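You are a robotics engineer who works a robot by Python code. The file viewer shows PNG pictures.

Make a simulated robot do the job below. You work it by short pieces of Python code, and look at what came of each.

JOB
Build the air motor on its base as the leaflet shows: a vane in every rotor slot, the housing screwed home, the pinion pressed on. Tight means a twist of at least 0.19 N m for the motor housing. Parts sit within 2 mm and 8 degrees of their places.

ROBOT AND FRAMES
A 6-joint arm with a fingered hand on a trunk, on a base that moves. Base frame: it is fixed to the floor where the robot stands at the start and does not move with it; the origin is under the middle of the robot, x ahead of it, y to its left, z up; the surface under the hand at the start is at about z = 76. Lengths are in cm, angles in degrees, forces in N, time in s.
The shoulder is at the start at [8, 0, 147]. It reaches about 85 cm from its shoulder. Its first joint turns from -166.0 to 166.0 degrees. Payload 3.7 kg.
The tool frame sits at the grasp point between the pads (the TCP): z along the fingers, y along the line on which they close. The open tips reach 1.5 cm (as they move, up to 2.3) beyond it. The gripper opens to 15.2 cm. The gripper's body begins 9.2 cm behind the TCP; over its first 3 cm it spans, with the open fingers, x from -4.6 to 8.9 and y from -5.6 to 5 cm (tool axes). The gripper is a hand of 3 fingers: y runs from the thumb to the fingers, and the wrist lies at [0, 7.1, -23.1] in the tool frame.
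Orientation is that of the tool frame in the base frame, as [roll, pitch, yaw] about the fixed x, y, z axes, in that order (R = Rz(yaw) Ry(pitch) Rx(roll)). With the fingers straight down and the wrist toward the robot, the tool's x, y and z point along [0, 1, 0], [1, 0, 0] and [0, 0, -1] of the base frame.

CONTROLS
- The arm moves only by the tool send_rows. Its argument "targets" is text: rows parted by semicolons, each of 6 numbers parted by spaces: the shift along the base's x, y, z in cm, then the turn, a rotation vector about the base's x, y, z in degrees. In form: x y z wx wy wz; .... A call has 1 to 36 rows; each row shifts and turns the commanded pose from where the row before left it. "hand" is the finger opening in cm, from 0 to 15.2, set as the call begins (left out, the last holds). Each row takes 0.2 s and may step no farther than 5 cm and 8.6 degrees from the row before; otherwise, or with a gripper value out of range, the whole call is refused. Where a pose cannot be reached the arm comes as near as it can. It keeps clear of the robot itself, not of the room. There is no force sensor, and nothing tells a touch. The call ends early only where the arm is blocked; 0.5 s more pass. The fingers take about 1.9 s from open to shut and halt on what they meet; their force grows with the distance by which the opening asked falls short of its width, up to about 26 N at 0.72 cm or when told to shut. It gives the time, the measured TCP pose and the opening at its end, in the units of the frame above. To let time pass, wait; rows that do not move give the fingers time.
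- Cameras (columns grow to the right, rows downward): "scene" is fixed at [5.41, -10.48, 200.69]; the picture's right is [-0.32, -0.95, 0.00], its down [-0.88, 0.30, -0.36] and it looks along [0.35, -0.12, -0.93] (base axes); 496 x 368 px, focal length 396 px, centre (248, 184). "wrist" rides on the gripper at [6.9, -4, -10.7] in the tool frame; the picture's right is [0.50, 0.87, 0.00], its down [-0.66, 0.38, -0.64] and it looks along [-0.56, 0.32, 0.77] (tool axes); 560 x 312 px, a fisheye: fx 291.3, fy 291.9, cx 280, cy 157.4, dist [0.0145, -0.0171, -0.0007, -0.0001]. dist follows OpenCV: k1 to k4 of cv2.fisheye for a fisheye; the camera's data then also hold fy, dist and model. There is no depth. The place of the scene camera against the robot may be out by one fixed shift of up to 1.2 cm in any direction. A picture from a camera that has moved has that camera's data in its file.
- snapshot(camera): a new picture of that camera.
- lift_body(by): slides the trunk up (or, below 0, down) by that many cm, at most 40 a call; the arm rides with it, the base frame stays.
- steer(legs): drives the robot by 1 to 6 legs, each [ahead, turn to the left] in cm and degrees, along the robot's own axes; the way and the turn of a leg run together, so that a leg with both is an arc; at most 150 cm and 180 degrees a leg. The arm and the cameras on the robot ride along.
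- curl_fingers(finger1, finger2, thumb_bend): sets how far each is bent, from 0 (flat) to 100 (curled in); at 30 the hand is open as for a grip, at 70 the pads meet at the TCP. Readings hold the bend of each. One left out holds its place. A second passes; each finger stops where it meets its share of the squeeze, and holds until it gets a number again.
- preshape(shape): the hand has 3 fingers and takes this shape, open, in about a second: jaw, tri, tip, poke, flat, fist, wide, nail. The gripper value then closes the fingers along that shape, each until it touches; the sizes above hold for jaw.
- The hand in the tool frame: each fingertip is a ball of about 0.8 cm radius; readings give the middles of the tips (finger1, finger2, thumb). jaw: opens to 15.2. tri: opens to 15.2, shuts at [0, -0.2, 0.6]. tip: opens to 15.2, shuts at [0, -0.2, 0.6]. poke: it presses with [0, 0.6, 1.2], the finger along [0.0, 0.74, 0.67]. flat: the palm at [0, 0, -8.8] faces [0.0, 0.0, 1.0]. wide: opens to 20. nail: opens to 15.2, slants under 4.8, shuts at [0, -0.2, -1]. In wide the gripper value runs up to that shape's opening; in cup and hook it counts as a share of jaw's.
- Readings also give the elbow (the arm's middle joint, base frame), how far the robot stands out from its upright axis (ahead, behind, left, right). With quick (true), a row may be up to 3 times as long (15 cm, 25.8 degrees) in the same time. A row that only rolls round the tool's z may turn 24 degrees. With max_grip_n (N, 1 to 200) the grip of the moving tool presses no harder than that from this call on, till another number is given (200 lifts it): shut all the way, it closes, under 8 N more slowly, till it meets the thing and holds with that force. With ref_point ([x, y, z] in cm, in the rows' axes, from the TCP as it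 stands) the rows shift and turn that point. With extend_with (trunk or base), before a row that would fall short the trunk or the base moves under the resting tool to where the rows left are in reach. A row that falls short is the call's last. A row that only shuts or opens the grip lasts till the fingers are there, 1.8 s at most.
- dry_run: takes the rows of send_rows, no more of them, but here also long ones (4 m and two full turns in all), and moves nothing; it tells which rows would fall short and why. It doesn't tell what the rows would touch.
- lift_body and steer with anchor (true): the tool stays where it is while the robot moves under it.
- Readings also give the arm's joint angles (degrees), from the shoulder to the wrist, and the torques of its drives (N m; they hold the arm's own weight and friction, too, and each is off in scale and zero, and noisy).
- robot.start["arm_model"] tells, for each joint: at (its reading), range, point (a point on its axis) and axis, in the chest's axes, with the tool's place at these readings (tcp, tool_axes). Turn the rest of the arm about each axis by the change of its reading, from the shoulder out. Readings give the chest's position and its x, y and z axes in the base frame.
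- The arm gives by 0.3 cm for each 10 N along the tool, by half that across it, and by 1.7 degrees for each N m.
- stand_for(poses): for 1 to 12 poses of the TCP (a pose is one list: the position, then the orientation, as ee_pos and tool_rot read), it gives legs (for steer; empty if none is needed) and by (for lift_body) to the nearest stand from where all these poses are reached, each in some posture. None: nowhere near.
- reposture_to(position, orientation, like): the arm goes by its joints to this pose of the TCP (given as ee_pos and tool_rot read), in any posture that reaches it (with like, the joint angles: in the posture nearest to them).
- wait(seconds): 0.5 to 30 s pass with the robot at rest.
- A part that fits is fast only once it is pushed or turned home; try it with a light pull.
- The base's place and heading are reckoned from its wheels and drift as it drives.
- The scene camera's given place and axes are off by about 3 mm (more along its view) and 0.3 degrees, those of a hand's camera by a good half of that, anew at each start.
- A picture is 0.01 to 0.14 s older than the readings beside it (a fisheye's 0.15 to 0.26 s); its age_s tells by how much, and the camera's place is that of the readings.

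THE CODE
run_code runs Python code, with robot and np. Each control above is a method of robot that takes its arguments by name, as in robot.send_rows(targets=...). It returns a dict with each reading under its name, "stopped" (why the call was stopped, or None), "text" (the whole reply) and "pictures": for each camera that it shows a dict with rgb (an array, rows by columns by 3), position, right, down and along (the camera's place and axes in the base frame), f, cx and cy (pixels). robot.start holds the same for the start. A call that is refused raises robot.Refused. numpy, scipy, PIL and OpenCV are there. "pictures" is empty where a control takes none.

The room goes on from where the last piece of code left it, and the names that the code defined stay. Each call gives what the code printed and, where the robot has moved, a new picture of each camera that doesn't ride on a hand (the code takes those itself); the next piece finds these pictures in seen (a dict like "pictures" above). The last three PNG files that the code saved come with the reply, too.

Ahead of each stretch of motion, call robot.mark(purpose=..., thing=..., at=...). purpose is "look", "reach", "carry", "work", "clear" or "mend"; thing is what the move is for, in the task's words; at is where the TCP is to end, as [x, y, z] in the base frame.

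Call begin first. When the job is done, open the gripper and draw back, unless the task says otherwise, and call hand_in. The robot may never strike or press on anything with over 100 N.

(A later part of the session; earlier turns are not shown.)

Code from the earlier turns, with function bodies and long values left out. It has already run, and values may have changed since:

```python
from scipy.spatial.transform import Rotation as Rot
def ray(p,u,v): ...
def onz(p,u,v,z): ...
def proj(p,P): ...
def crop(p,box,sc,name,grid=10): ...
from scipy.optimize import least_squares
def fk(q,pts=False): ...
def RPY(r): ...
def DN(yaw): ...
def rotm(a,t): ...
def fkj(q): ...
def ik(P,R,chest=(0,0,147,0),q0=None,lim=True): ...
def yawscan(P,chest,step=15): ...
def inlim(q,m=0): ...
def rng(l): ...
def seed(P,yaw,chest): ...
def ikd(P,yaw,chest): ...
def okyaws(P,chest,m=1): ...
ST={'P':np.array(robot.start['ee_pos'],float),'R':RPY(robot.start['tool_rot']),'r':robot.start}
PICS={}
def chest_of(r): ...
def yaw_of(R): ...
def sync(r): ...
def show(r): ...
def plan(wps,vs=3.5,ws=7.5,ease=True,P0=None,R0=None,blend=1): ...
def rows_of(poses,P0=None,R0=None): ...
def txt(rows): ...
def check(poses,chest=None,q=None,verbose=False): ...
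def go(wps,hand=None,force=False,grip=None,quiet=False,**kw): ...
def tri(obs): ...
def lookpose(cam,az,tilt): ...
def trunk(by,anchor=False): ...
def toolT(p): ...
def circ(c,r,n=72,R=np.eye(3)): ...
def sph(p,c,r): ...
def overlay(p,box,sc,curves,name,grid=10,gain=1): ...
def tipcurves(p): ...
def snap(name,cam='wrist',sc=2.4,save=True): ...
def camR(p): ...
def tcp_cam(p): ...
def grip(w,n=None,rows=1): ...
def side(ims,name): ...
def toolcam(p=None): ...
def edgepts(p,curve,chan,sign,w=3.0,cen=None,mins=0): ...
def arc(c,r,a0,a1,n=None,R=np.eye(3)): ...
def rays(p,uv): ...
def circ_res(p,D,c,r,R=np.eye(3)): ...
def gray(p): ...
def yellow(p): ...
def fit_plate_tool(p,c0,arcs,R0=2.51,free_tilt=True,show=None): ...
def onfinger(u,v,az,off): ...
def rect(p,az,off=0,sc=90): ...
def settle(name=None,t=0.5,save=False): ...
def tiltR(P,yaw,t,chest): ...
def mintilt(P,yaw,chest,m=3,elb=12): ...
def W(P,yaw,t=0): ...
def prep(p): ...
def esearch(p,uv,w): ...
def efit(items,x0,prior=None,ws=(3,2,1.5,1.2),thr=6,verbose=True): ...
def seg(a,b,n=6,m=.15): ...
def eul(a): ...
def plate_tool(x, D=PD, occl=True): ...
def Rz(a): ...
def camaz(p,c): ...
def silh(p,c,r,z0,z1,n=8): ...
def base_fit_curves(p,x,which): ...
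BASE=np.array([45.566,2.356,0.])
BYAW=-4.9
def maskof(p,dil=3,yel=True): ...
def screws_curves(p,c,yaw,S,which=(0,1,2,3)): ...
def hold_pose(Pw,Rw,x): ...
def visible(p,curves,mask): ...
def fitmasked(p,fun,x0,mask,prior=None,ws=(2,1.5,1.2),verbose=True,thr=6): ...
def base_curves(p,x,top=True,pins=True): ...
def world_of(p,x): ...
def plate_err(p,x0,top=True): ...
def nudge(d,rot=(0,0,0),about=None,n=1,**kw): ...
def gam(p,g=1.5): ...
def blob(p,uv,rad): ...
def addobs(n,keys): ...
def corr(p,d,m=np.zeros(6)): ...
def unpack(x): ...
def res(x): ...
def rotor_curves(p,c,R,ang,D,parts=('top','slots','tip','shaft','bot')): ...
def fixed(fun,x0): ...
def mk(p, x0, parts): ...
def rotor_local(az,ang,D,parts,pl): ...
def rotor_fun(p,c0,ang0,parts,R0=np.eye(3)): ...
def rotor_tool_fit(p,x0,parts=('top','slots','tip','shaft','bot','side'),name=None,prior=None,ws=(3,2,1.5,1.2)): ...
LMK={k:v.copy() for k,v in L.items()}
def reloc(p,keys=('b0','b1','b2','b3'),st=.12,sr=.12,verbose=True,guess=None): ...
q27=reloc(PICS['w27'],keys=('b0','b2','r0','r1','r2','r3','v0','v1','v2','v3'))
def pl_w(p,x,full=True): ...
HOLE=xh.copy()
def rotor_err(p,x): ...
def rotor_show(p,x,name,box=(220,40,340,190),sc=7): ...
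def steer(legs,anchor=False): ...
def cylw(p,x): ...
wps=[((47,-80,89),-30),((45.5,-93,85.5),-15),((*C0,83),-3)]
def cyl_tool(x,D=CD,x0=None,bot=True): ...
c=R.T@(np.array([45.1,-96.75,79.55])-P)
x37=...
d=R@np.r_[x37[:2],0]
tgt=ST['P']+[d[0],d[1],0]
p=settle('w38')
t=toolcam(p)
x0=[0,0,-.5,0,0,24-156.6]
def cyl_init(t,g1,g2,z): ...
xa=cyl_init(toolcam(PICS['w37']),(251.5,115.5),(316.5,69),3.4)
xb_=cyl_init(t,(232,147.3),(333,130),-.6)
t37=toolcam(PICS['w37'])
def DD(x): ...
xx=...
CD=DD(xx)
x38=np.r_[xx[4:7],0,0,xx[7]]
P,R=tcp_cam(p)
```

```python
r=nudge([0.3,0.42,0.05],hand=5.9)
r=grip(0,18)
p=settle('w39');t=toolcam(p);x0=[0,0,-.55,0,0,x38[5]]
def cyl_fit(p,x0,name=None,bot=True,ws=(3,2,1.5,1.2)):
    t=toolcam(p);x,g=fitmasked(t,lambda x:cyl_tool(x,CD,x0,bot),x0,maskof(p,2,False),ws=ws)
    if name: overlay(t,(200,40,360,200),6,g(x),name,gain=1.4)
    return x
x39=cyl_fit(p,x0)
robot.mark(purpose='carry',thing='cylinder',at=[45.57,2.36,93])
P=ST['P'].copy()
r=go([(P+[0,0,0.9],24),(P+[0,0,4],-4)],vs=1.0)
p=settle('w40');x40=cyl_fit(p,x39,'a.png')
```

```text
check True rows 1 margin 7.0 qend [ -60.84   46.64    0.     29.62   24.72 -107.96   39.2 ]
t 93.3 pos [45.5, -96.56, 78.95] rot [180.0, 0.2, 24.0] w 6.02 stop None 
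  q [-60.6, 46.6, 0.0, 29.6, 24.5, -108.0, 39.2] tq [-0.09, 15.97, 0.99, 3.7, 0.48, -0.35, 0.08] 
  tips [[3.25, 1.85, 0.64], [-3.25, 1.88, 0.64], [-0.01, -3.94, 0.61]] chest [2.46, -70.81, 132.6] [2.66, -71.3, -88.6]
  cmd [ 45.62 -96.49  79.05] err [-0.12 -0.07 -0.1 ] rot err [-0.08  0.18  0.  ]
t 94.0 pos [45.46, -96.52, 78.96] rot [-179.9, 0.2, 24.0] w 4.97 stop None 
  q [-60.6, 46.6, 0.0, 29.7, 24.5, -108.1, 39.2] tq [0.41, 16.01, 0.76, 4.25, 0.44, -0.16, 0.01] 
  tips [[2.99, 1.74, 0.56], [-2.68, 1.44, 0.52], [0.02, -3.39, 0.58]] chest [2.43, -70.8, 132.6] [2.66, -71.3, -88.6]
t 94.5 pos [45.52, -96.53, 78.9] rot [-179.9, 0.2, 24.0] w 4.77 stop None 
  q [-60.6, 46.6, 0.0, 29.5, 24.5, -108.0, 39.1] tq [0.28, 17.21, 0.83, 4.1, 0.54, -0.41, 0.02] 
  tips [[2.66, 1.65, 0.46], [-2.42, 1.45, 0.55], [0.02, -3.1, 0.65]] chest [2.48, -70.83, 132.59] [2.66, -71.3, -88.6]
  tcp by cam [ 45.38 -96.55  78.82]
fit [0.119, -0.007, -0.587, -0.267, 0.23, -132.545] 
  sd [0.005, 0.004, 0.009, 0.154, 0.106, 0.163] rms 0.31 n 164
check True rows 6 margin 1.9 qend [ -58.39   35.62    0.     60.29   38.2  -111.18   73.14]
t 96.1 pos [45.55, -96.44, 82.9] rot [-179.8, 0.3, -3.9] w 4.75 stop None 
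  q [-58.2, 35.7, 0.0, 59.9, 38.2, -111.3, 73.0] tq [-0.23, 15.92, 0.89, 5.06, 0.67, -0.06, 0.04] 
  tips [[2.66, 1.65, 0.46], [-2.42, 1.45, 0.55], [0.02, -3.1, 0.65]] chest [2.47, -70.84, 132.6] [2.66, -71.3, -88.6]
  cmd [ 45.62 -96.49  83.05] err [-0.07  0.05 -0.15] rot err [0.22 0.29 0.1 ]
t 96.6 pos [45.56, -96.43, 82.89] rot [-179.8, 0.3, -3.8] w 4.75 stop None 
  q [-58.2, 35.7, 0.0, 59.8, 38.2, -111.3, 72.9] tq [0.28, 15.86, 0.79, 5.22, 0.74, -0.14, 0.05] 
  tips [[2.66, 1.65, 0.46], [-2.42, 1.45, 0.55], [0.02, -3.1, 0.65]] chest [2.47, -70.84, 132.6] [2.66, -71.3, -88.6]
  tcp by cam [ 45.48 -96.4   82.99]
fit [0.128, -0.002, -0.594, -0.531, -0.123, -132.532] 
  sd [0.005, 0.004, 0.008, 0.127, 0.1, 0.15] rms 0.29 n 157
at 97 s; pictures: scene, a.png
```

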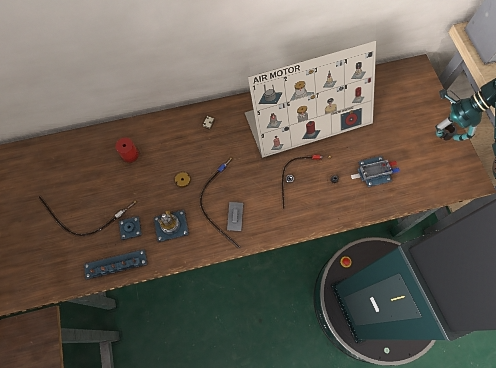

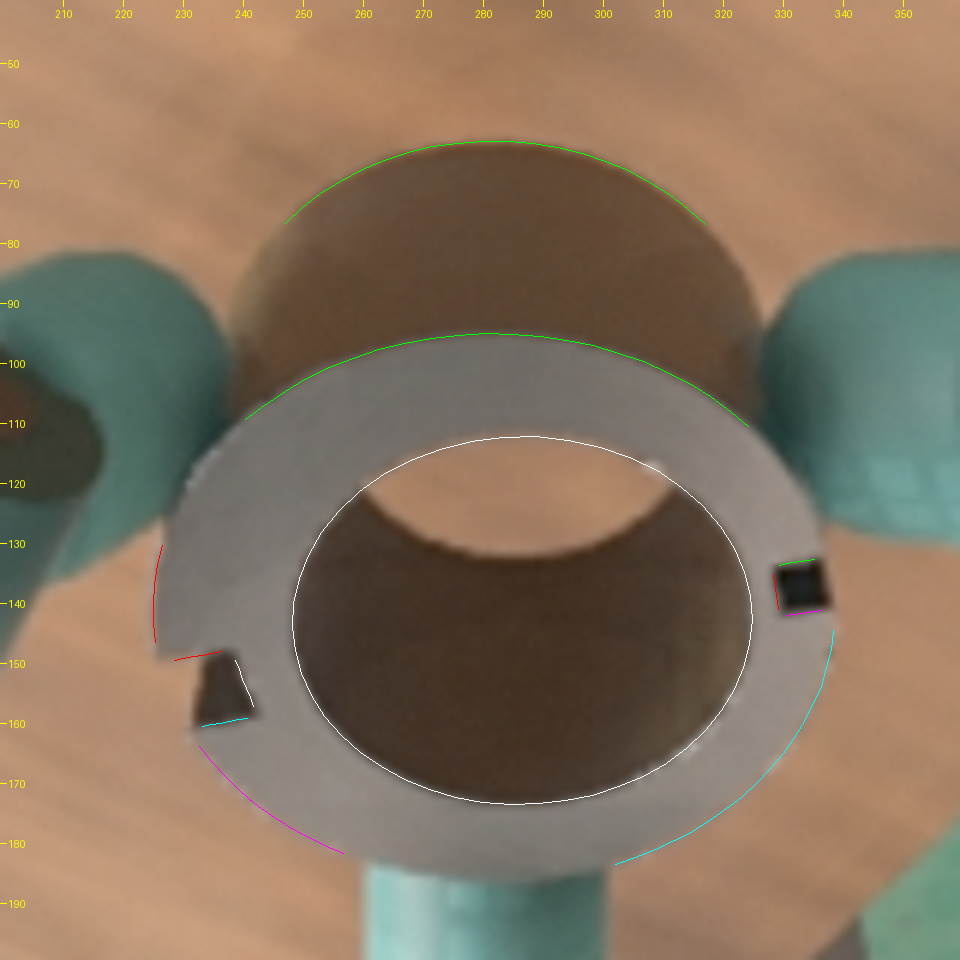

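```python
s=snap('s5','scene',save=False)
crop(gam(s,1.5),(0,250,200,368),6,'a.png')
for uv in [(112,305),(116,335),(110,365)]: print(uv,onz(s,*uv,0))
for z in (70,76): print('table corner',onz(s,59,306,z),onz(s,62,367,z))
for park in [(0.9,1.7,-88.6),(0.8,5,-88.6)]:
    for cz in (132.6,140):
        ch=(park[0],park[1],cz,park[2]);print(park,cz)
        for P,y in [((45.57,2.36,93),-47.4),((45.57,2.36,84.4),-47.4),((38.2,15.5,80),-35),((39.5,28,80),-35),((39.5,28,85),-35),((46,2,88),-52),((46,2,88),20)]:
            print('   ',P,y,*ikd(P,y,ch))
```

```text
(112, 305) [41.38 47.18  0.  ]
(116, 335) [27.3  48.17  0.  ]
(110, 365) [15.43 53.49  0.  ]
table corner [33.96 43.01 70.  ] [16.06 44.94 70.  ]
table corner [32.65 40.56 76.  ] [15.57 42.39 76.  ]
(0.9, 1.7, -88.6) 132.6
    (45.57, 2.36, 93) -47.4 [-94.23  23.28   0.   104.88  22.8  -93.99 151.7 ] 6.856050701015002e-05
    (45.57, 2.36, 84.4) -47.4 [-94.23  17.85   0.    93.49  23.23 -78.49 145.13] 1.982457489667718e-05
    (38.2, 15.5, 80) -35 [-114.44   11.94    0.     92.46   19.55  -69.32  149.7 ] 3.122677370996583e-05
    (39.5, 28, 80) -35 [-128.29   26.22    0.     70.35   11.53  -58.12  162.  ] 3.81678014875272e-05
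    (39.5, 28, 85) -35 [-128.29   26.91    0.     80.08   10.52  -68.35  164.23] 4.637563165769584e-06
    (46, 2, 88) -52 [-94.32  19.76   0.    98.67  20.2  -83.51 151.79] 3.59846822773286e-05
    (46, 2, 88) 20 [ -90.6    32.86    0.     76.14   42.82 -115.94   89.07] 7.944073395899744e-06
(0.9, 1.7, -88.6) 140
    (45.57, 2.36, 93) -47.4 [-94.23  18.37   0.    95.37  23.06 -80.71 146.09] 2.6384984862202205e-05
    (45.57, 2.36, 84.4) -47.4 [-94.23  16.51   0.    79.32  25.39 -64.35 138.41] 2.1541694791034397e-05
    (38.2, 15.5, 80) -35 [-114.44   12.25    0.     75.91   22.73  -54.16  143.07] 0.00025757854505698854
    (39.5, 28, 80) -35 [-128.29   29.32    0.     48.58   15.33  -39.94  156.28] 0.0003653580040629381
    (39.5, 28, 85) -35 [-128.29   26.55    0.     64.58   12.3   -52.79  160.63] 0.00028036628151674323
    (46, 2, 88) -52 [-94.32  16.86   0.    86.62  21.49 -69.52 146.33] 6.894567054367081e-06
    (46, 2, 88) 20 [ -90.6    31.89    0.     61.76   39.11 -104.31   78.37] 3.0570423011922e-05
(0.8, 5, -88.6) 132.6
    (45.57, 2.36, 93) -47.4 [-89.43  23.15   0.   105.09  25.48 -95.62 148.28] 6.984715212710041e-05
    (45.57, 2.36, 84.4) -47.4 [-89.43  17.71   0.    93.7   25.73 -80.42 141.02] 2.326810257430534e-05
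    (38.2, 15.5, 80) -35 [-109.57    9.89    0.     95.28   22.26  -71.73  145.33] 5.833475370395795e-05
    (39.5, 28, 80) -35 [-124.79   22.46    0.     76.57   13.67  -61.28  158.7 ] 1.5591662133180055e-05
    (39.5, 28, 85) -35 [-124.79   23.49    0.     85.83   12.63  -71.3   161.26] 0.0008121951558968435
    (46, 2, 88) -52 [-89.53  19.62   0.    98.9   22.88 -85.14 147.89] 4.147996621624495e-05
    (46, 2, 88) 20 [ -86.61   33.05    0.     75.8    42.64 -118.39   85.84] 1.209223405130786e-05
(0.8, 5, -88.6) 140
    (45.57, 2.36, 93) -47.4 [-89.43  18.23   0.    95.59  25.58 -82.59 142.08] 3.100830345553014e-05
    (45.57, 2.36, 84.4) -47.4 [-89.43  16.35   0.    79.56  27.82 -66.55 133.75] 3.550674583627851e-05
    (38.2, 15.5, 80) -35 [-109.57   10.01    0.     79.01   25.42  -56.93  138.1 ] 9.890929102562e-05
    (39.5, 28, 80) -35 [-124.79   24.43    0.     57.08   17.24  -44.37  152.86] 8.280479939500186e-05
    (39.5, 28, 85) -35 [-124.79   22.56    0.     71.2    14.44  -56.17  157.21] 7.33310879889964e-05
    (46, 2, 88) -52 [-89.53  16.7    0.    86.86  24.12 -71.4  141.81] 8.701531554656653e-06
    (46, 2, 88) 20 [ -86.61   32.12    0.     61.36   38.46 -106.66   75.03] 3.0049520803046244e-05
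at 97 s; pictures: a.png
```

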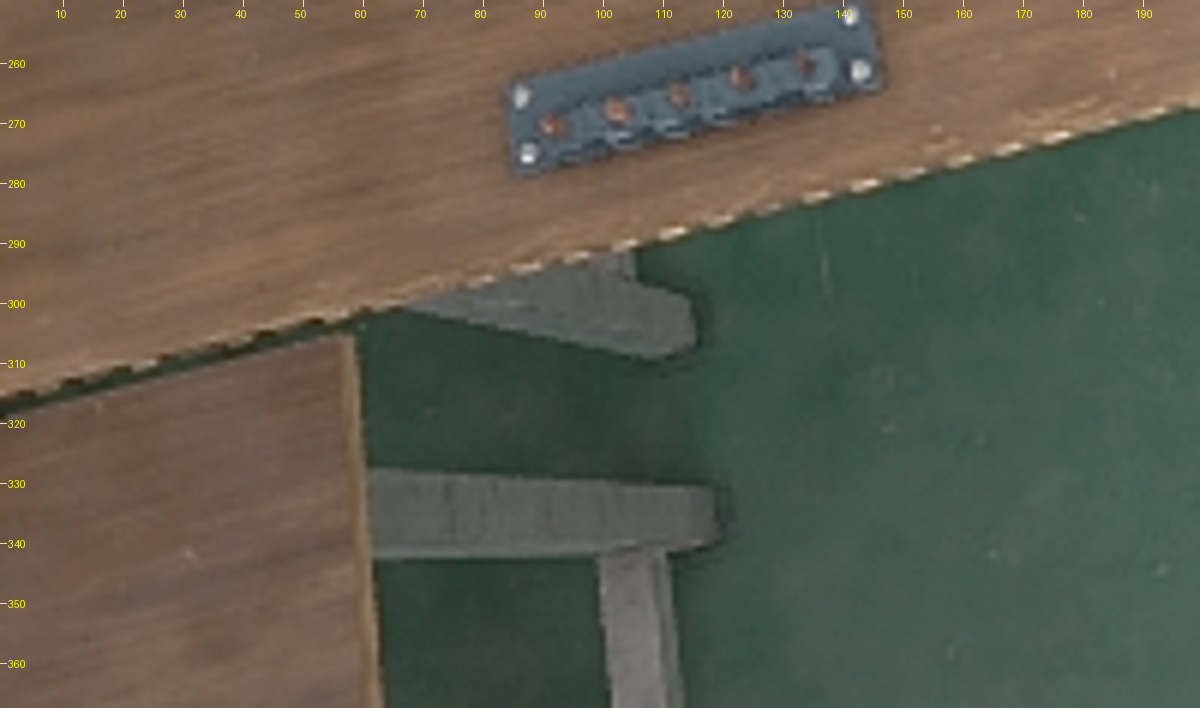

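```python
robot.mark(purpose='carry',thing='cylinder',at=[45.57,2.36,93.5])
r=go([((46,-91,88),-22),((47.4,-73,93.8),-47.4)])
r=steer([[-75,0]])
p=settle('w41',save=True)
x41=cyl_fit(p,x40)
print([proj(p,LMK[k])[0] for k in ('b0','b1','b2','b3')])
```

```text
check True rows 9 margin 3.8 qend [-90.12  24.09   0.   105.49  25.16 -96.59 149.34]
t 98.9 pos [47.35, -72.99, 93.87] rot [-179.6, -0.1, -47.4] w 4.7 stop None 
  q [-89.8, 23.8, 0.0, 106.1, 25.5, -96.5, 149.4] tq [0.74, 13.29, 0.71, 5.8, 0.49, 0.87, 0.07] 
  tips [[2.66, 1.65, 0.46], [-2.42, 1.45, 0.55], [0.02, -3.1, 0.65]] chest [2.49, -70.81, 132.6] [2.66, -71.3, -88.6]
  cmd [ 47.4 -73.   93.8] err [-0.05  0.01  0.07] rot err [ 0.2  -0.36  0.  ]
t 103.5 pos [46.36, 2.82, 93.73] rot [-179.7, 0.1, -48.5] w 4.7 stop None 
  q [-89.9, 23.9, 0.0, 105.8, 25.4, -96.6, 149.4] tq [0.21, 13.14, 0.89, 5.55, 0.43, 0.76, 0.07] 
  tips [[2.66, 1.65, 0.46], [-2.42, 1.45, 0.55], [0.02, -3.1, 0.65]] chest [1.42, 5.91, 132.61] [1.66, 5.87, -89.8]
  stands out [26.8, 26.8, 55.3, 30.4] elbow [18.7, -2.14, 103.01]
t 104.1 pos [46.36, 2.84, 93.73] rot [-179.7, 0.1, -48.5] w 4.7 stop None 
  q [-89.9, 23.9, 0.0, 105.8, 25.4, -96.6, 149.4] tq [0.3, 13.35, 0.86, 5.49, 0.39, 0.75, 0.08] 
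  tips [[2.66, 1.65, 0.46], [-2.42, 1.45, 0.55], [0.02, -3.1, 0.65]] chest [1.42, 5.92, 132.61] [1.66, 5.87, -89.8]
  tcp by cam [46.3   2.95 93.77]
fit [0.15, -0.001, -0.594, -0.42, 0.152, -132.86] 
  sd [0.006, 0.004, 0.01, 0.154, 0.128, 0.186] rms 0.34 n 141
[array([238.5 ,  18.88]), array([325.37,  -1.07]), array([257.5 ,  79.15]), array([336.39,  62.49])]
at 104 s; pictures: scene, w41.png
```

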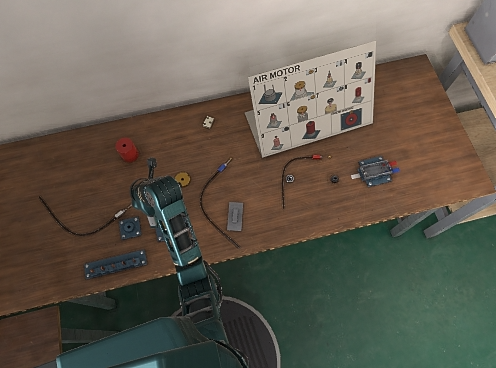

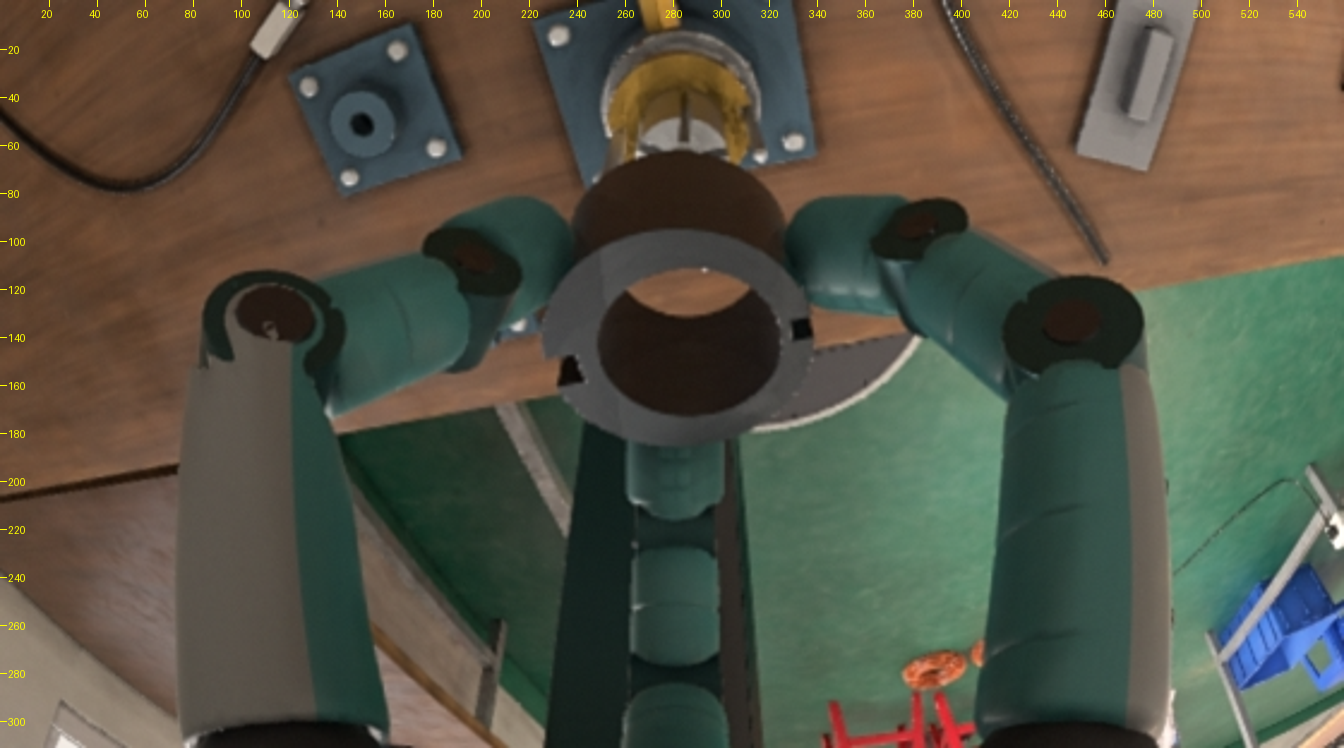

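```python
def redrift(p,obs):
    """obs: {landmark: rough pixel}; shifts all stored places into the present wheel frame"""
    global BASE,BYAW,HOLE
    ob=[]
    for k,uv in obs.items():
        b=blob(p,uv,.4*291/np.linalg.norm(LMK[k]-p['position']));ob.append((k,np.array(uv) if b is None else b))
    c=BASE.copy()
    def T(x,P): return Rz(x[3])@(np.array(P)-c)+c+[x[0],x[1],0]
    def res(x): return np.concatenate([(proj(p,T(x,LMK[k])+[0,0,x[2]])[0]-b)/.25 for k,b in ob]+[[x[2]/.08]])
    s=least_squares(res,np.zeros(4));x=s.x;print('drift',x,'res',np.round(s.fun[:-1]*.25,2))
    for k in LMK: LMK[k]=T(x,LMK[k])
    for k in PARTS: PARTS[k]=T(x,PARTS[k])
    HOLE=T(x,HOLE);BASE=T(x,BASE);BYAW+=x[3];print('BASE',BASE,BYAW,'HOLE',HOLE)
PARTS=dict(pl1=np.array([60.14,-5.37,76.85]),bearing=np.array([48.51,-39.85,76.82]),pinion=np.array([43.4,-54.0,77.5]),housing=np.array([74.8,9.6,76.1]))
BASE=np.array([45.555,2.36,0.])
redrift(PICS['w41'],dict(b0=(232.5,14.6),b3=(330.5,58.5),r0=(128.3,35.8),r1=(165.3,20.8),r2=(145.4,73.7),r3=(181.6,61.3)))
def cyl_err(p,x,keys=('b0','b1','b2','b3','r0','r1','r2','r3')):
    q=reloc(p,keys);P,R=tcp_cam(q);Ro=R@eul([x[3],x[4],0])@Rz(x[5]);top=P+R@x[:3];bot=top+Ro[:,2]*CD['H']
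    er=np.degrees(Rot.from_matrix(Ro@DN(BYAW+90).T).as_rotvec())
    print('top',top-BASE,'bottom',bot-BASE,'rot',er);return top-BASE,bot-BASE,er
top,bot,er=cyl_err(PICS['w41'],x41)
```

```text
drift [ 0.55  0.48 -0.01 -0.55] res [-0.19  0.11  0.03  0.02 -0.29  0.37  0.46 -0.39  0.01 -0.06 -0.04 -0.03]
BASE [46.1   2.84  0.  ] -5.446981114090704 HOLE [46.13  2.84 81.45]
reloc ['b0', 'b3', 'r0', 'r1', 'r2', 'r3'] [ 0.    0.    0.01  0.   -0.   -0.  ] res px [-0.16  0.1   0.04  0.02 -0.25  0.36  0.5  -0.39  0.05 -0.07 -0.01 -0.04]
top [ 0.3   0.01 94.38] bottom [ 0.3  -0.   90.91] rot [-0.12  0.05 -0.18]
at 104 s; pictures: none, as the robot has not moved
```

```python
r=nudge([-0.3,0,-4.7],rot=-er*[.5,.5,1],n=5)
p=settle('w42');x42=cyl_fit(p,x41,'a.png')
top,bot,er=cyl_err(p,x42)
```

```text
check True rows 5 margin 20.3 qend [-89.89  19.95   0.   100.65  25.54 -88.41 145.22]
t 105.6 pos [46.16, 2.91, 89.16] rot [-179.7, 0.1, -48.5] w 4.7 stop None 
  q [-89.9, 19.8, 0.0, 101.3, 25.2, -88.8, 145.7] tq [0.08, 12.03, 0.8, 6.13, 0.43, 0.68, 0.11] 
  tips [[2.66, 1.65, 0.46], [-2.42, 1.45, 0.55], [0.02, -3.1, 0.65]] chest [1.42, 5.92, 132.61] [1.66, 5.87, -89.8]
  cmd [46.06  2.82 89.03] err [0.1  0.09 0.13] rot err [-0.06  0.02 -0.18]
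t 106.1 pos [46.14, 2.92, 89.17] rot [-179.7, 0.1, -48.5] w 4.7 stop None 
  q [-89.9, 19.8, 0.0, 101.4, 25.2, -88.8, 145.7] tq [0.29, 12.37, 0.69, 5.82, 0.49, 0.72, 0.06] 
  tips [[2.66, 1.65, 0.46], [-2.42, 1.45, 0.55], [0.02, -3.1, 0.65]] chest [1.42, 5.92, 132.61] [1.66, 5.87, -89.8]
  tcp by cam [45.92  2.9  89.16]
fit [0.147, 0.003, -0.579, -0.331, 0.213, -132.744] 
  sd [0.006, 0.004, 0.01, 0.162, 0.12, 0.191] rms 0.35 n 154
reloc ['b0', 'b3', 'r0', 'r1', 'r2', 'r3'] [ 0.03  0.07 -0.04  0.05 -0.05  0.02] res px [ 0.07  0.19 -0.09 -0.07 -0.6   0.17 -0.03 -0.65  0.42 -0.05  0.03  0.03]
top [-0.06  0.02 89.7 ] bottom [-0.05  0.02 86.23] rot [-0.1  -0.14 -0.29]
at 106 s; pictures: scene, a.png
```

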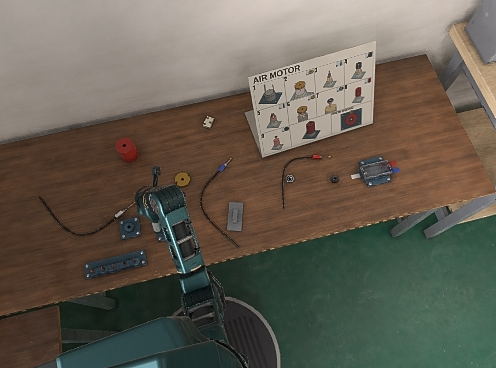

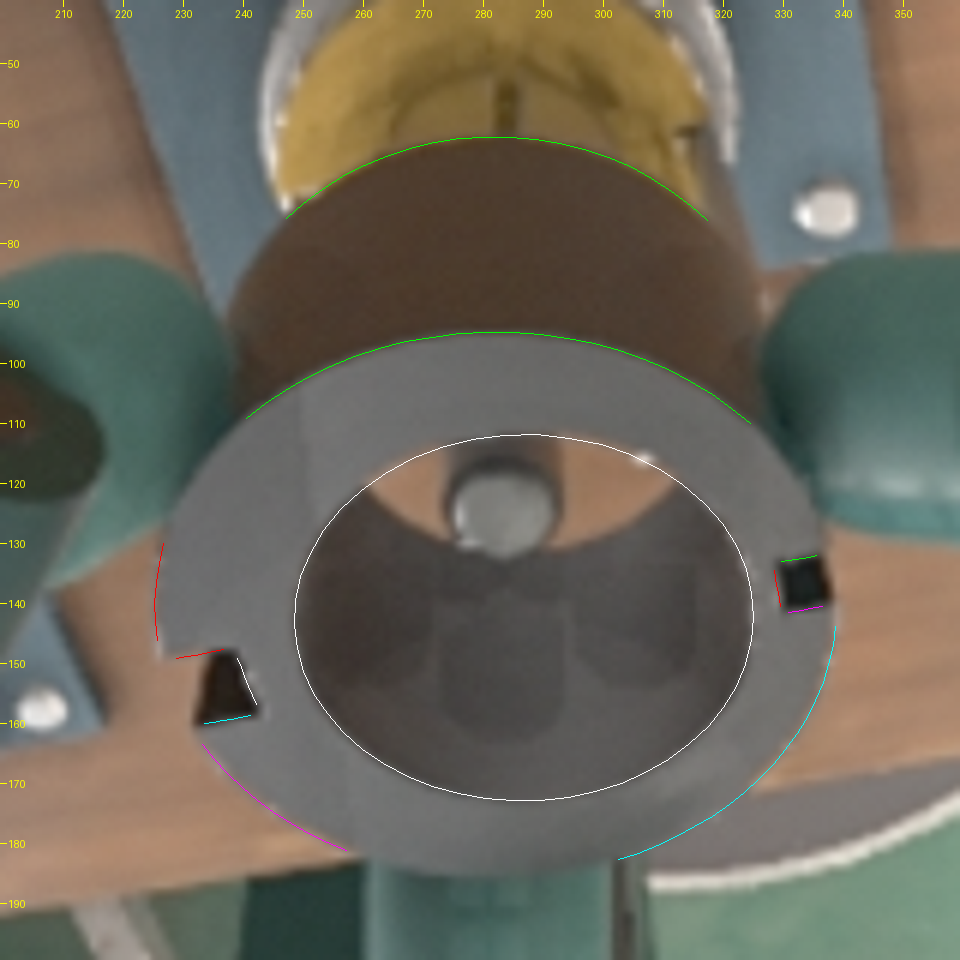

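```python
r=nudge([0.04,0,-1.0],rot=(0,0,.3),n=4)
p=snap('w43',save=False);x43=cyl_fit(p,x42);top,bot,er=cyl_err(p,x43)
if bot[2]<85.42:
    r=nudge([0,0,-1.1],n=4)
    p=snap('w44',save=False);x44=cyl_fit(p,x42,'a.png');top,bot,er=cyl_err(p,x44)
```

```text
check True rows 4 margin 27.0 qend [-89.85  19.43   0.    99.15  25.76 -86.71 144.08]
t 107.4 pos [46.1, 2.79, 88.26] rot [-179.8, 0.1, -48.1] w 4.71 stop None 
  q [-89.8, 19.3, 0.0, 99.9, 25.5, -87.3, 144.4] tq [-0.16, 11.94, 0.75, 6.19, 0.55, 0.62, 0.11] 
  tips [[2.66, 1.65, 0.46], [-2.42, 1.45, 0.55], [0.02, -3.1, 0.65]] chest [1.42, 5.91, 132.61] [1.66, 5.87, -89.8]
  cmd [46.1   2.82 88.03] err [ 0.   -0.03  0.23] rot err [-0.13  0.1  -0.08]
fit [0.157, 0.015, -0.571, -0.209, 0.032, -132.753] 
  sd [0.005, 0.003, 0.008, 0.122, 0.1, 0.159] rms 0.29 n 160
reloc ['b0', 'r0', 'r1', 'r2', 'r3'] [ 0.05 -0.01  0.03 -0.   -0.02  0.01] res px [ 0.08  0.03 -0.07  0.21 -0.04 -0.36  0.54 -0.09 -0.28  0.09]
top [-0.03  0.   88.76] bottom [-0.03 -0.   85.28] rot [-0.03 -0.03  0.21]
check True rows 4 margin 28.1 qend [-89.86  18.8    0.    97.61  25.82 -84.75 143.14]
t 108.7 pos [46.01, 2.83, 87.05] rot [-179.9, 0.1, -48.0] w 4.69 stop None 
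  q [-89.7, 18.7, 0.0, 98.1, 25.7, -85.2, 143.3] tq [-0.15, 12.29, 0.84, 5.69, 0.39, 0.86, 0.01] 
  tips [[2.66, 1.65, 0.46], [-2.42, 1.45, 0.55], [0.02, -3.1, 0.65]] chest [1.41, 5.93, 132.61] [1.66, 5.87, -89.8]
  cmd [46.1   2.82 86.93] err [-0.09  0.01  0.12] rot err [-0.2   0.17  0.02]
fit [0.162, 0.007, -0.577, -0.245, -0.059, -132.849] 
  sd [0.005, 0.004, 0.008, 0.129, 0.106, 0.16] rms 0.31 n 157
reloc ['b0', 'r0', 'r1', 'r2', 'r3'] [-0.06  0.15  0.01  0.03 -0.03  0.12] res px [-0.09  0.06 -0.58  0.5  -0.09 -0.07  0.34 -0.15  0.31 -0.09]
top [ 0.02 -0.05 87.55] bottom [ 0.01 -0.05 84.08] rot [0.07 0.18 0.37]
at 109 s; pictures: scene, a.png
```

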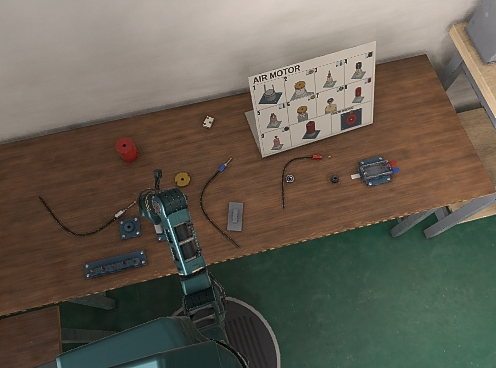

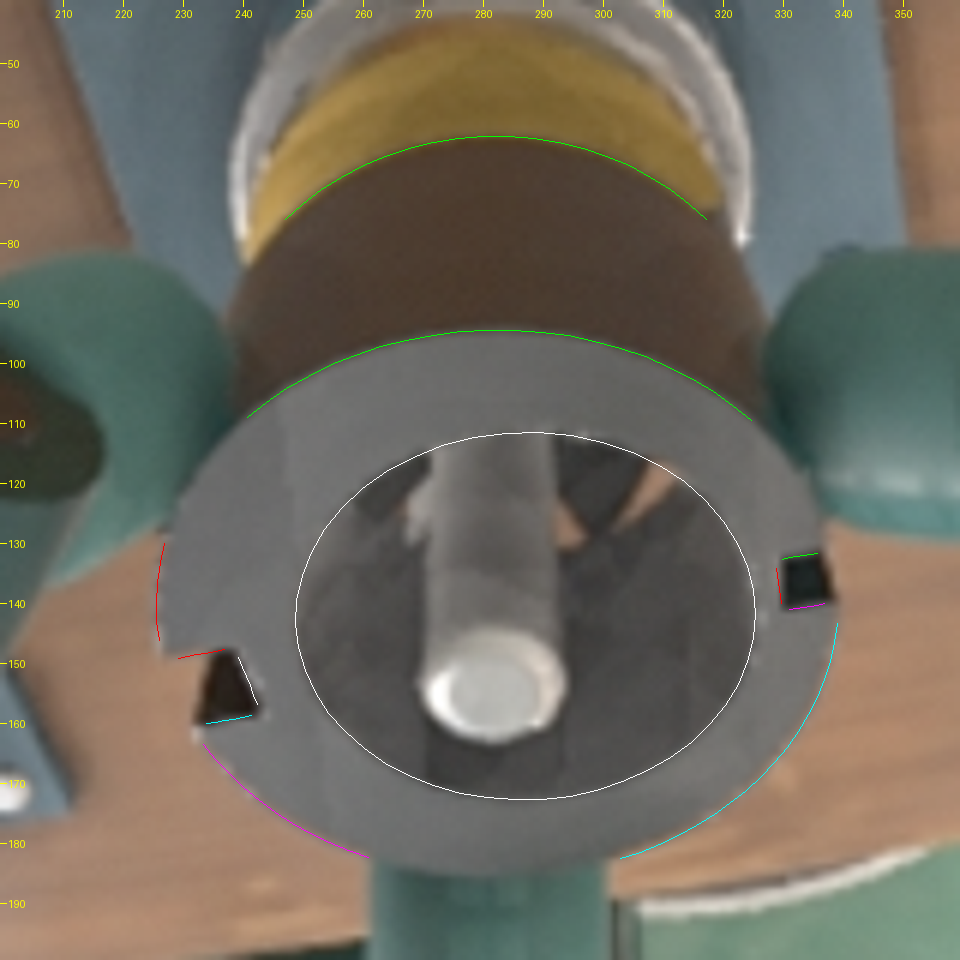

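```python
r=nudge([0.03,0.02,-2.85],n=6)
p=settle('w45');x45=cyl_fit(p,x42,'a.png');top,bot,er=cyl_err(p,x45)
```

```text
check True rows 6 margin 29.3 qend [-89.86  17.54   0.    93.12  26.17 -79.59 140.6 ]
t 110.4 pos [46.07, 2.81, 84.36] rot [-179.8, 0.0, -48.1] w 4.69 stop None 
  q [-89.8, 17.4, 0.0, 93.9, 25.9, -80.2, 141.0] tq [0.12, 10.68, 0.8, 5.04, 0.37, 0.51, 0.1] 
  tips [[2.66, 1.65, 0.46], [-2.42, 1.45, 0.55], [0.02, -3.1, 0.65]] chest [1.52, 5.91, 132.73] [1.66, 5.87, -89.8]
  cmd [46.13  2.84 84.08] err [-0.06 -0.03  0.28] rot err [-0.2   0.03 -0.08]
t 110.9 pos [46.07, 2.81, 84.36] rot [-179.8, 0.0, -48.1] w 4.69 stop None 
  q [-89.8, 17.4, 0.0, 93.9, 25.9, -80.2, 141.0] tq [0.12, 10.25, 0.88, 4.63, 0.39, 0.4, 0.08] 
  tips [[2.66, 1.65, 0.46], [-2.42, 1.45, 0.55], [0.02, -3.1, 0.65]] chest [1.53, 5.91, 132.72] [1.66, 5.87, -89.8]
  tcp by cam [46.04  2.83 84.38]
fit [0.163, 0.02, -0.585, -0.164, -0.04, -132.532] 
  sd [0.005, 0.005, 0.009, 0.136, 0.114, 0.195] rms 0.33 n 138
reloc ['b0', 'b1', 'r0', 'r1', 'r3'] [-0.03  0.13 -0.11  0.08 -0.04 -0.08] res px [ 0.49 -0.   -0.26  0.19 -0.23  0.25 -0.3  -0.7   0.65 -0.1 ]
top [ 0.    0.01 84.85] bottom [ 0.01  0.02 81.38] rot [ 0.15 -0.04 -0.08]
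at 111 s; pictures: scene, a.png
```

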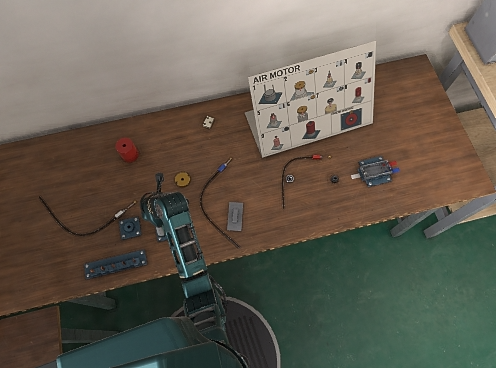

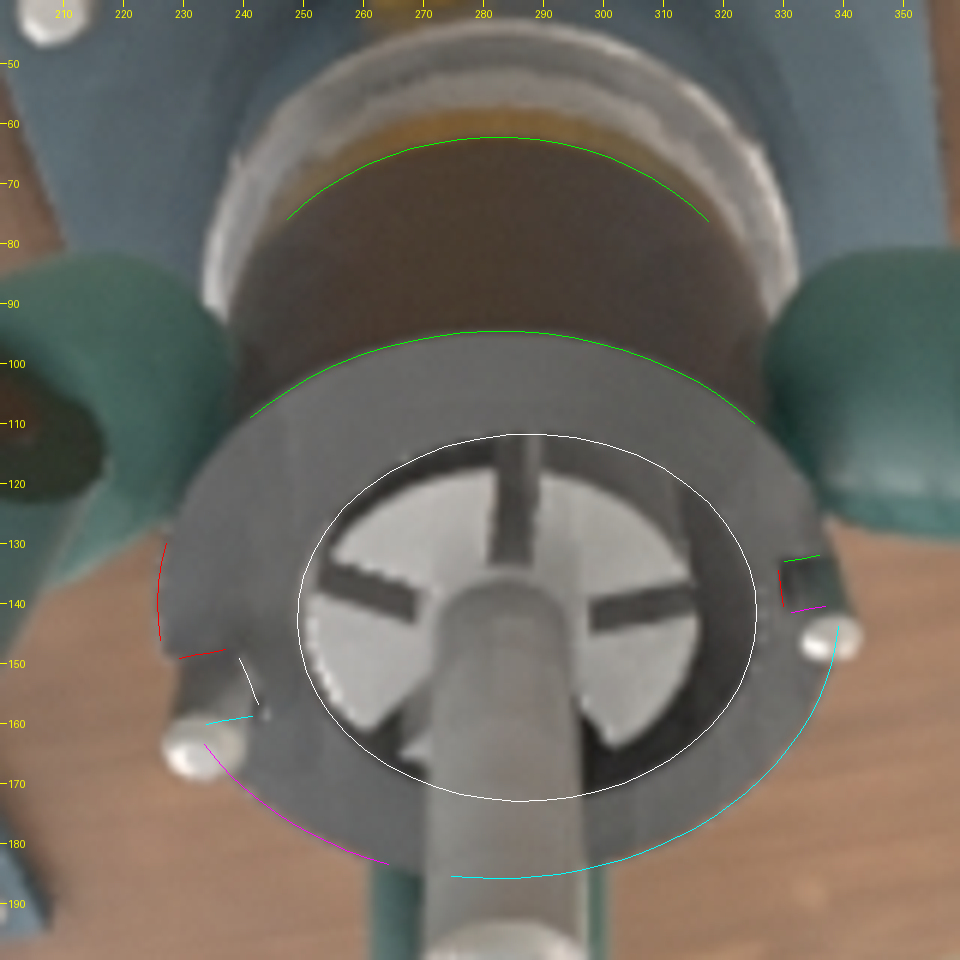

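```python
robot.mark(purpose='clear',thing='cylinder',at=[46.1,2.8,90.5])
r=grip(6.2)
r=go([(ST['P']+[0,0,6.2],-47)],vs=2.0)
p=snap('w46',save=False)
robot.mark(purpose='reach',thing='vane',at=[38.6,16.0,80.3])
r=go([((43,9,90),-40),((38.4,16.0,83.2),BYAW-30)],hand=5.0,vs=2.5)
p=settle('w47',save=True)
crop(gam(p,1.4),(130,40,340,140),6.4,'a.png',grid=5)
```

```text
t 112.1 pos [45.99, 2.89, 84.31] rot [-179.8, 0.1, -48.0] w 6.39 stop None 
  q [-89.8, 17.4, 0.0, 93.7, 26.0, -80.0, 140.8] tq [0.43, 10.91, 0.79, 5.39, 0.39, 0.54, 0.06] 
  tips [[3.41, 1.99, 0.6], [-3.41, 2.03, 0.62], [-0.1, -3.94, 0.54]] chest [1.57, 5.92, 132.72] [1.66, 5.87, -89.8]
check True rows 5 margin 23.9 qend [-89.94  20.91   0.   101.9   25.93 -91.1  145.12]
t 113.6 pos [46.17, 2.89, 90.51] rot [180.0, -0.4, -47.1] w 6.39 stop None 
  q [-89.9, 21.1, 0.0, 102.3, 25.6, -91.4, 145.2] tq [0.71, 11.65, 0.87, 4.57, 0.46, 0.48, 0.11] 
  tips [[3.41, 1.99, 0.6], [-3.41, 2.03, 0.62], [-0.1, -3.94, 0.54]] chest [1.56, 5.92, 132.72] [1.66, 5.87, -89.8]
  cmd [46.13  2.84 90.28] err [0.04 0.05 0.23] rot err [-0.29 -0.27 -0.1 ]
check True rows 9 margin 23.3 qend [-110.43    9.97    0.    101.98   21.51  -77.98  148.05]
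t 115.8 pos [38.38, 15.88, 83.44] rot [179.7, 0.0, -35.5] w 5.1 stop None 
  q [-110.3, 10.1, 0.0, 102.5, 21.2, -78.7, 148.5] tq [0.03, 9.1, 0.96, 5.7, 0.33, 0.68, 0.09] 
  tips [[2.86, 1.55, 0.57], [-2.93, 1.68, 0.67], [-0.03, -3.22, 0.65]] chest [1.56, 5.92, 132.72] [1.66, 5.87, -89.8]
  cmd [38.4 16.  83.2] err [-0.02 -0.12  0.24] rot err [-0.24  0.17 -0.05]
t 116.3 pos [38.39, 15.87, 83.46] rot [179.8, -0.1, -35.7] w 5.1 stop None 
  q [-110.2, 10.1, 0.0, 102.5, 21.3, -78.7, 148.5] tq [0.41, 9.65, 0.91, 5.34, 0.32, 0.56, 0.04] 
  tips [[2.86, 1.55, 0.57], [-2.93, 1.68, 0.67], [-0.03, -3.22, 0.65]] chest [1.56, 5.92, 132.72] [1.66, 5.87, -89.8]
  tcp by cam [38.28 15.97 83.38]
at 116 s; pictures: scene, w47.png, a.png
```

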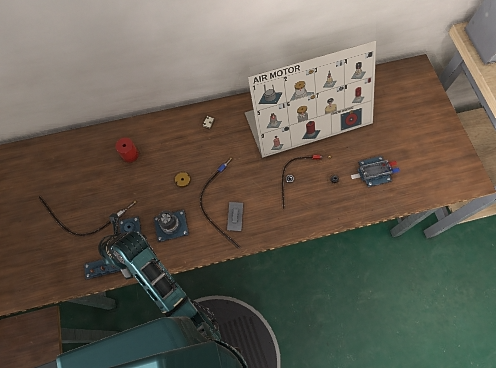

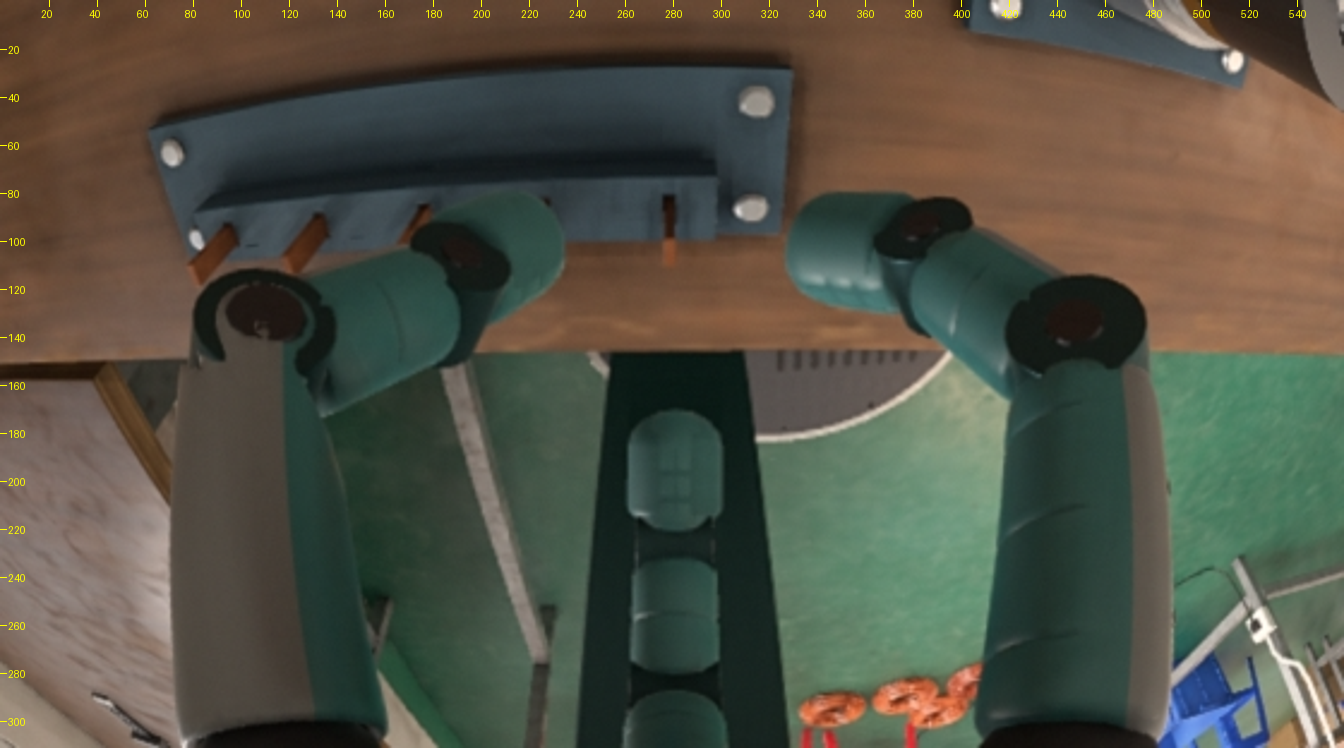

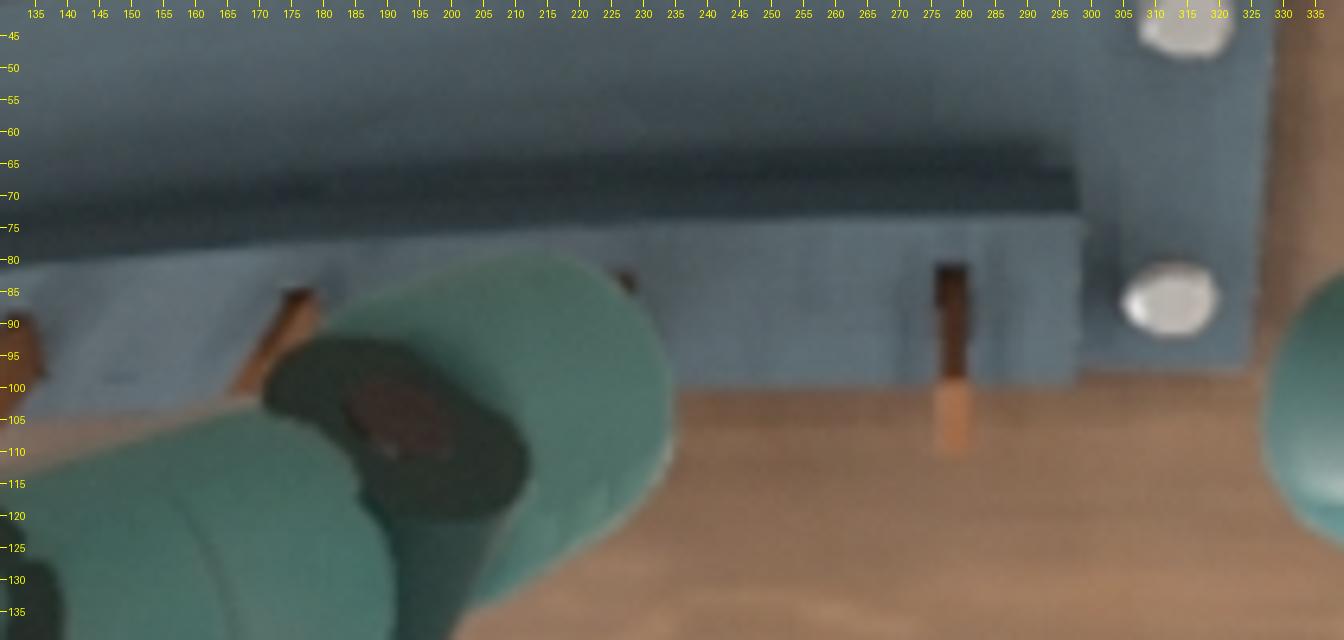

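```python
def todrift(p):
    # a picture from before the drive, brought into the present wheel frame
    c=np.array([45.555,2.36,0.]);Rr=Rz(BYAW+4.9);q=dict(p);q['position']=Rr@(np.array(p['position'])-c)+BASE
    for k in('right','down','along'): q[k]=Rr@np.array(p[k])
    return q
q27n=todrift(q27);q47=reloc(PICS['w47'],('v0','v1','v3','b2','b3'))
A=crop(gam(PICS['w27'],1.4),(270,150,300,195),16,None,grid=5);B=crop(gam(PICS['w47'],1.4),(262,70,295,115),16,None,grid=5);side([A,B],'a.png')
A=crop(gam(PICS['w27'],1.4),(145,160,200,195),12,None,grid=5);B=crop(gam(PICS['w47'],1.4),(72,80,142,125),10,None,grid=5);side([A,B],'b.png')
```

```text
reloc ['v0', 'v1', 'v3', 'b3'] [ 0.    0.25 -0.1   0.1   0.01  0.02] res px [-0.01 -0.12  0.59  0.31 -0.53  0.08 -0.05 -0.45]
at 116 s; pictures: a.png, b.png
```

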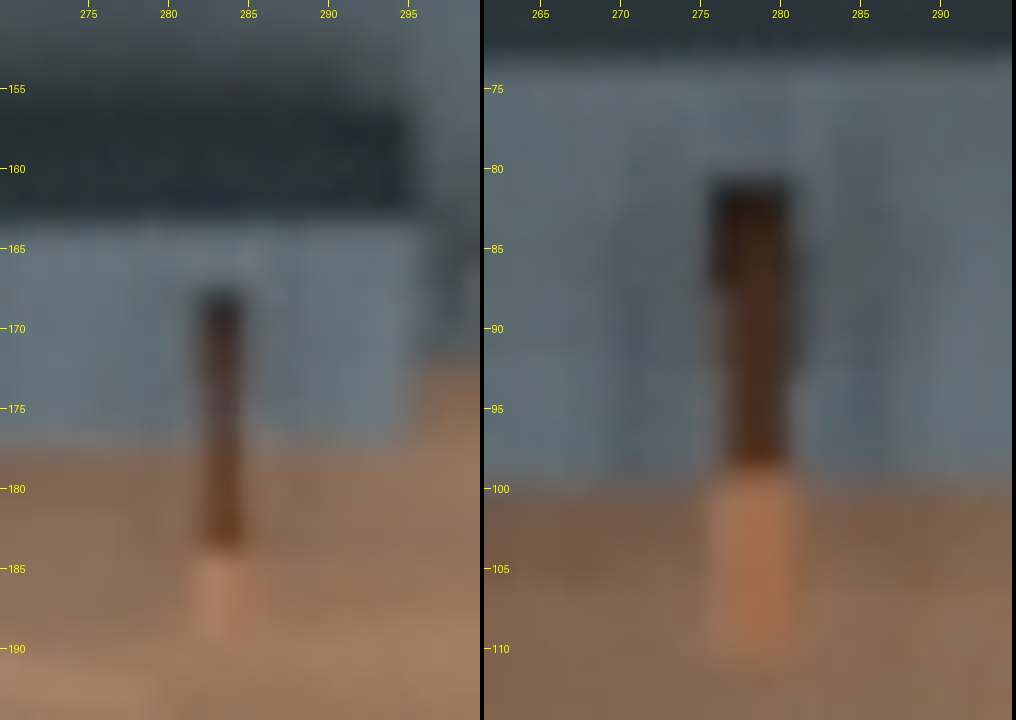

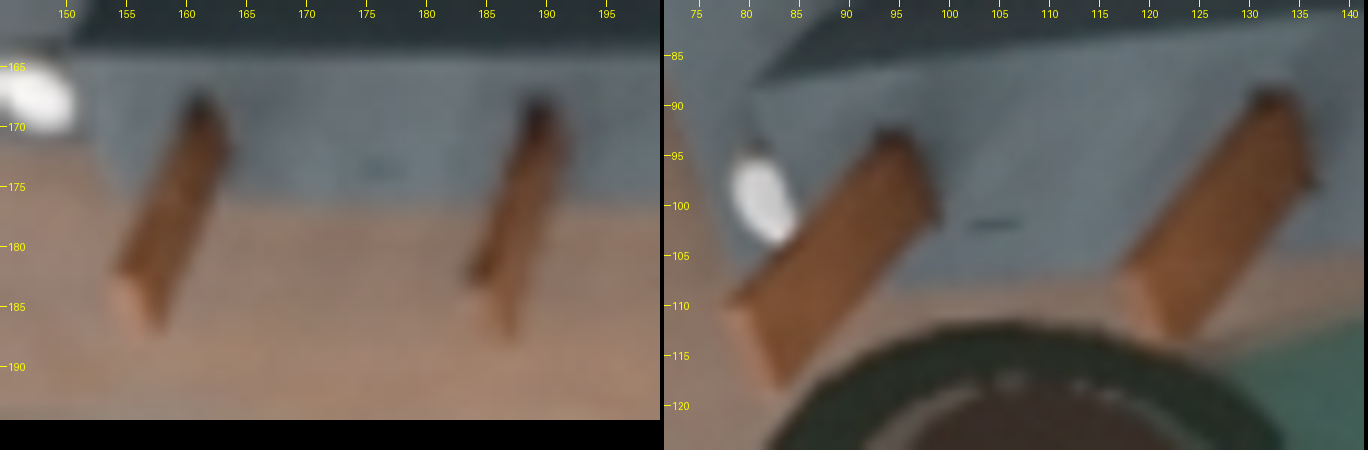

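```python
def T2(a,b): 
    X,e=tri([(q27n,*a),(q47,*b)]);return X,e.max()
def rk(X): return Rz(-BYAW)@(X-LMK['v3']*[1,1,0])
for n,a,b in [('v1 top near',(283.4,184.1),(278.4,98.7)),('v1 top far',(283.4,189.7),(278.4,111.0)),('v1 slot near',(283.3,167.6),(278.1,80.6)),('block near R',(295.4,163.4),(298.2,73.0)),('block far R',(295.2,177),(298,99.7)),('v5 top near',(155,182.3),(79.0,109.8)),('v5 top far',(157.3,187.6),(82.7,118.8)),('v5 slot near',(161,167.3),(94,92.3)),('v4 top near',(184.6,183.2),(118,106))]:
    X,e=T2(a,b);print(n,X,'e%.2f'%e,'rack frame',rk(X))
print('thick',np.linalg.norm(onz(q47,276,104,79.9)-onz(q47,280.8,104,79.9)))
for u,v in [(218.3+1.3,167.7),(250+1.3,167.7),(188+1.3,167.7)]: print(rk(onz(q27n,u,v,77.75)))
```

```text
v1 top near [38.76 16.29 80.23] e0.00 rack frame [ 1.01  2.19 80.23]
v1 top far [37.98 16.36 80.19] e0.00 rack frame [ 0.23  2.19 80.19]
v1 slot near [38.74 16.29 77.89] e0.01 rack frame [ 0.99  2.2  77.89]
block near R [39.07 15.06 77.77] e0.01 rack frame [ 1.44  1.   77.77]
block far R [37.25 15.19 77.8 ] e0.01 rack frame [-0.39  0.96 77.8 ]
v5 top near [39.85 29.1  80.06] e0.01 rack frame [ 0.88 15.05 80.06]
v5 top far [39.2  29.06 80.15] e0.00 rack frame [ 0.23 14.95 80.15]
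v5 slot near [39.94 29.08 77.91] e0.01 rack frame [ 0.97 15.04 77.91]
v4 top near [39.61 25.84 80.16] e0.00 rack frame [ 0.95 11.79 80.16]
thick 0.2653267966699522
[ 0.84  8.65 77.75]
[ 0.85  5.4  77.75]
[ 0.82 11.9  77.75]
at 116 s; pictures: none, as the robot has not moved
```

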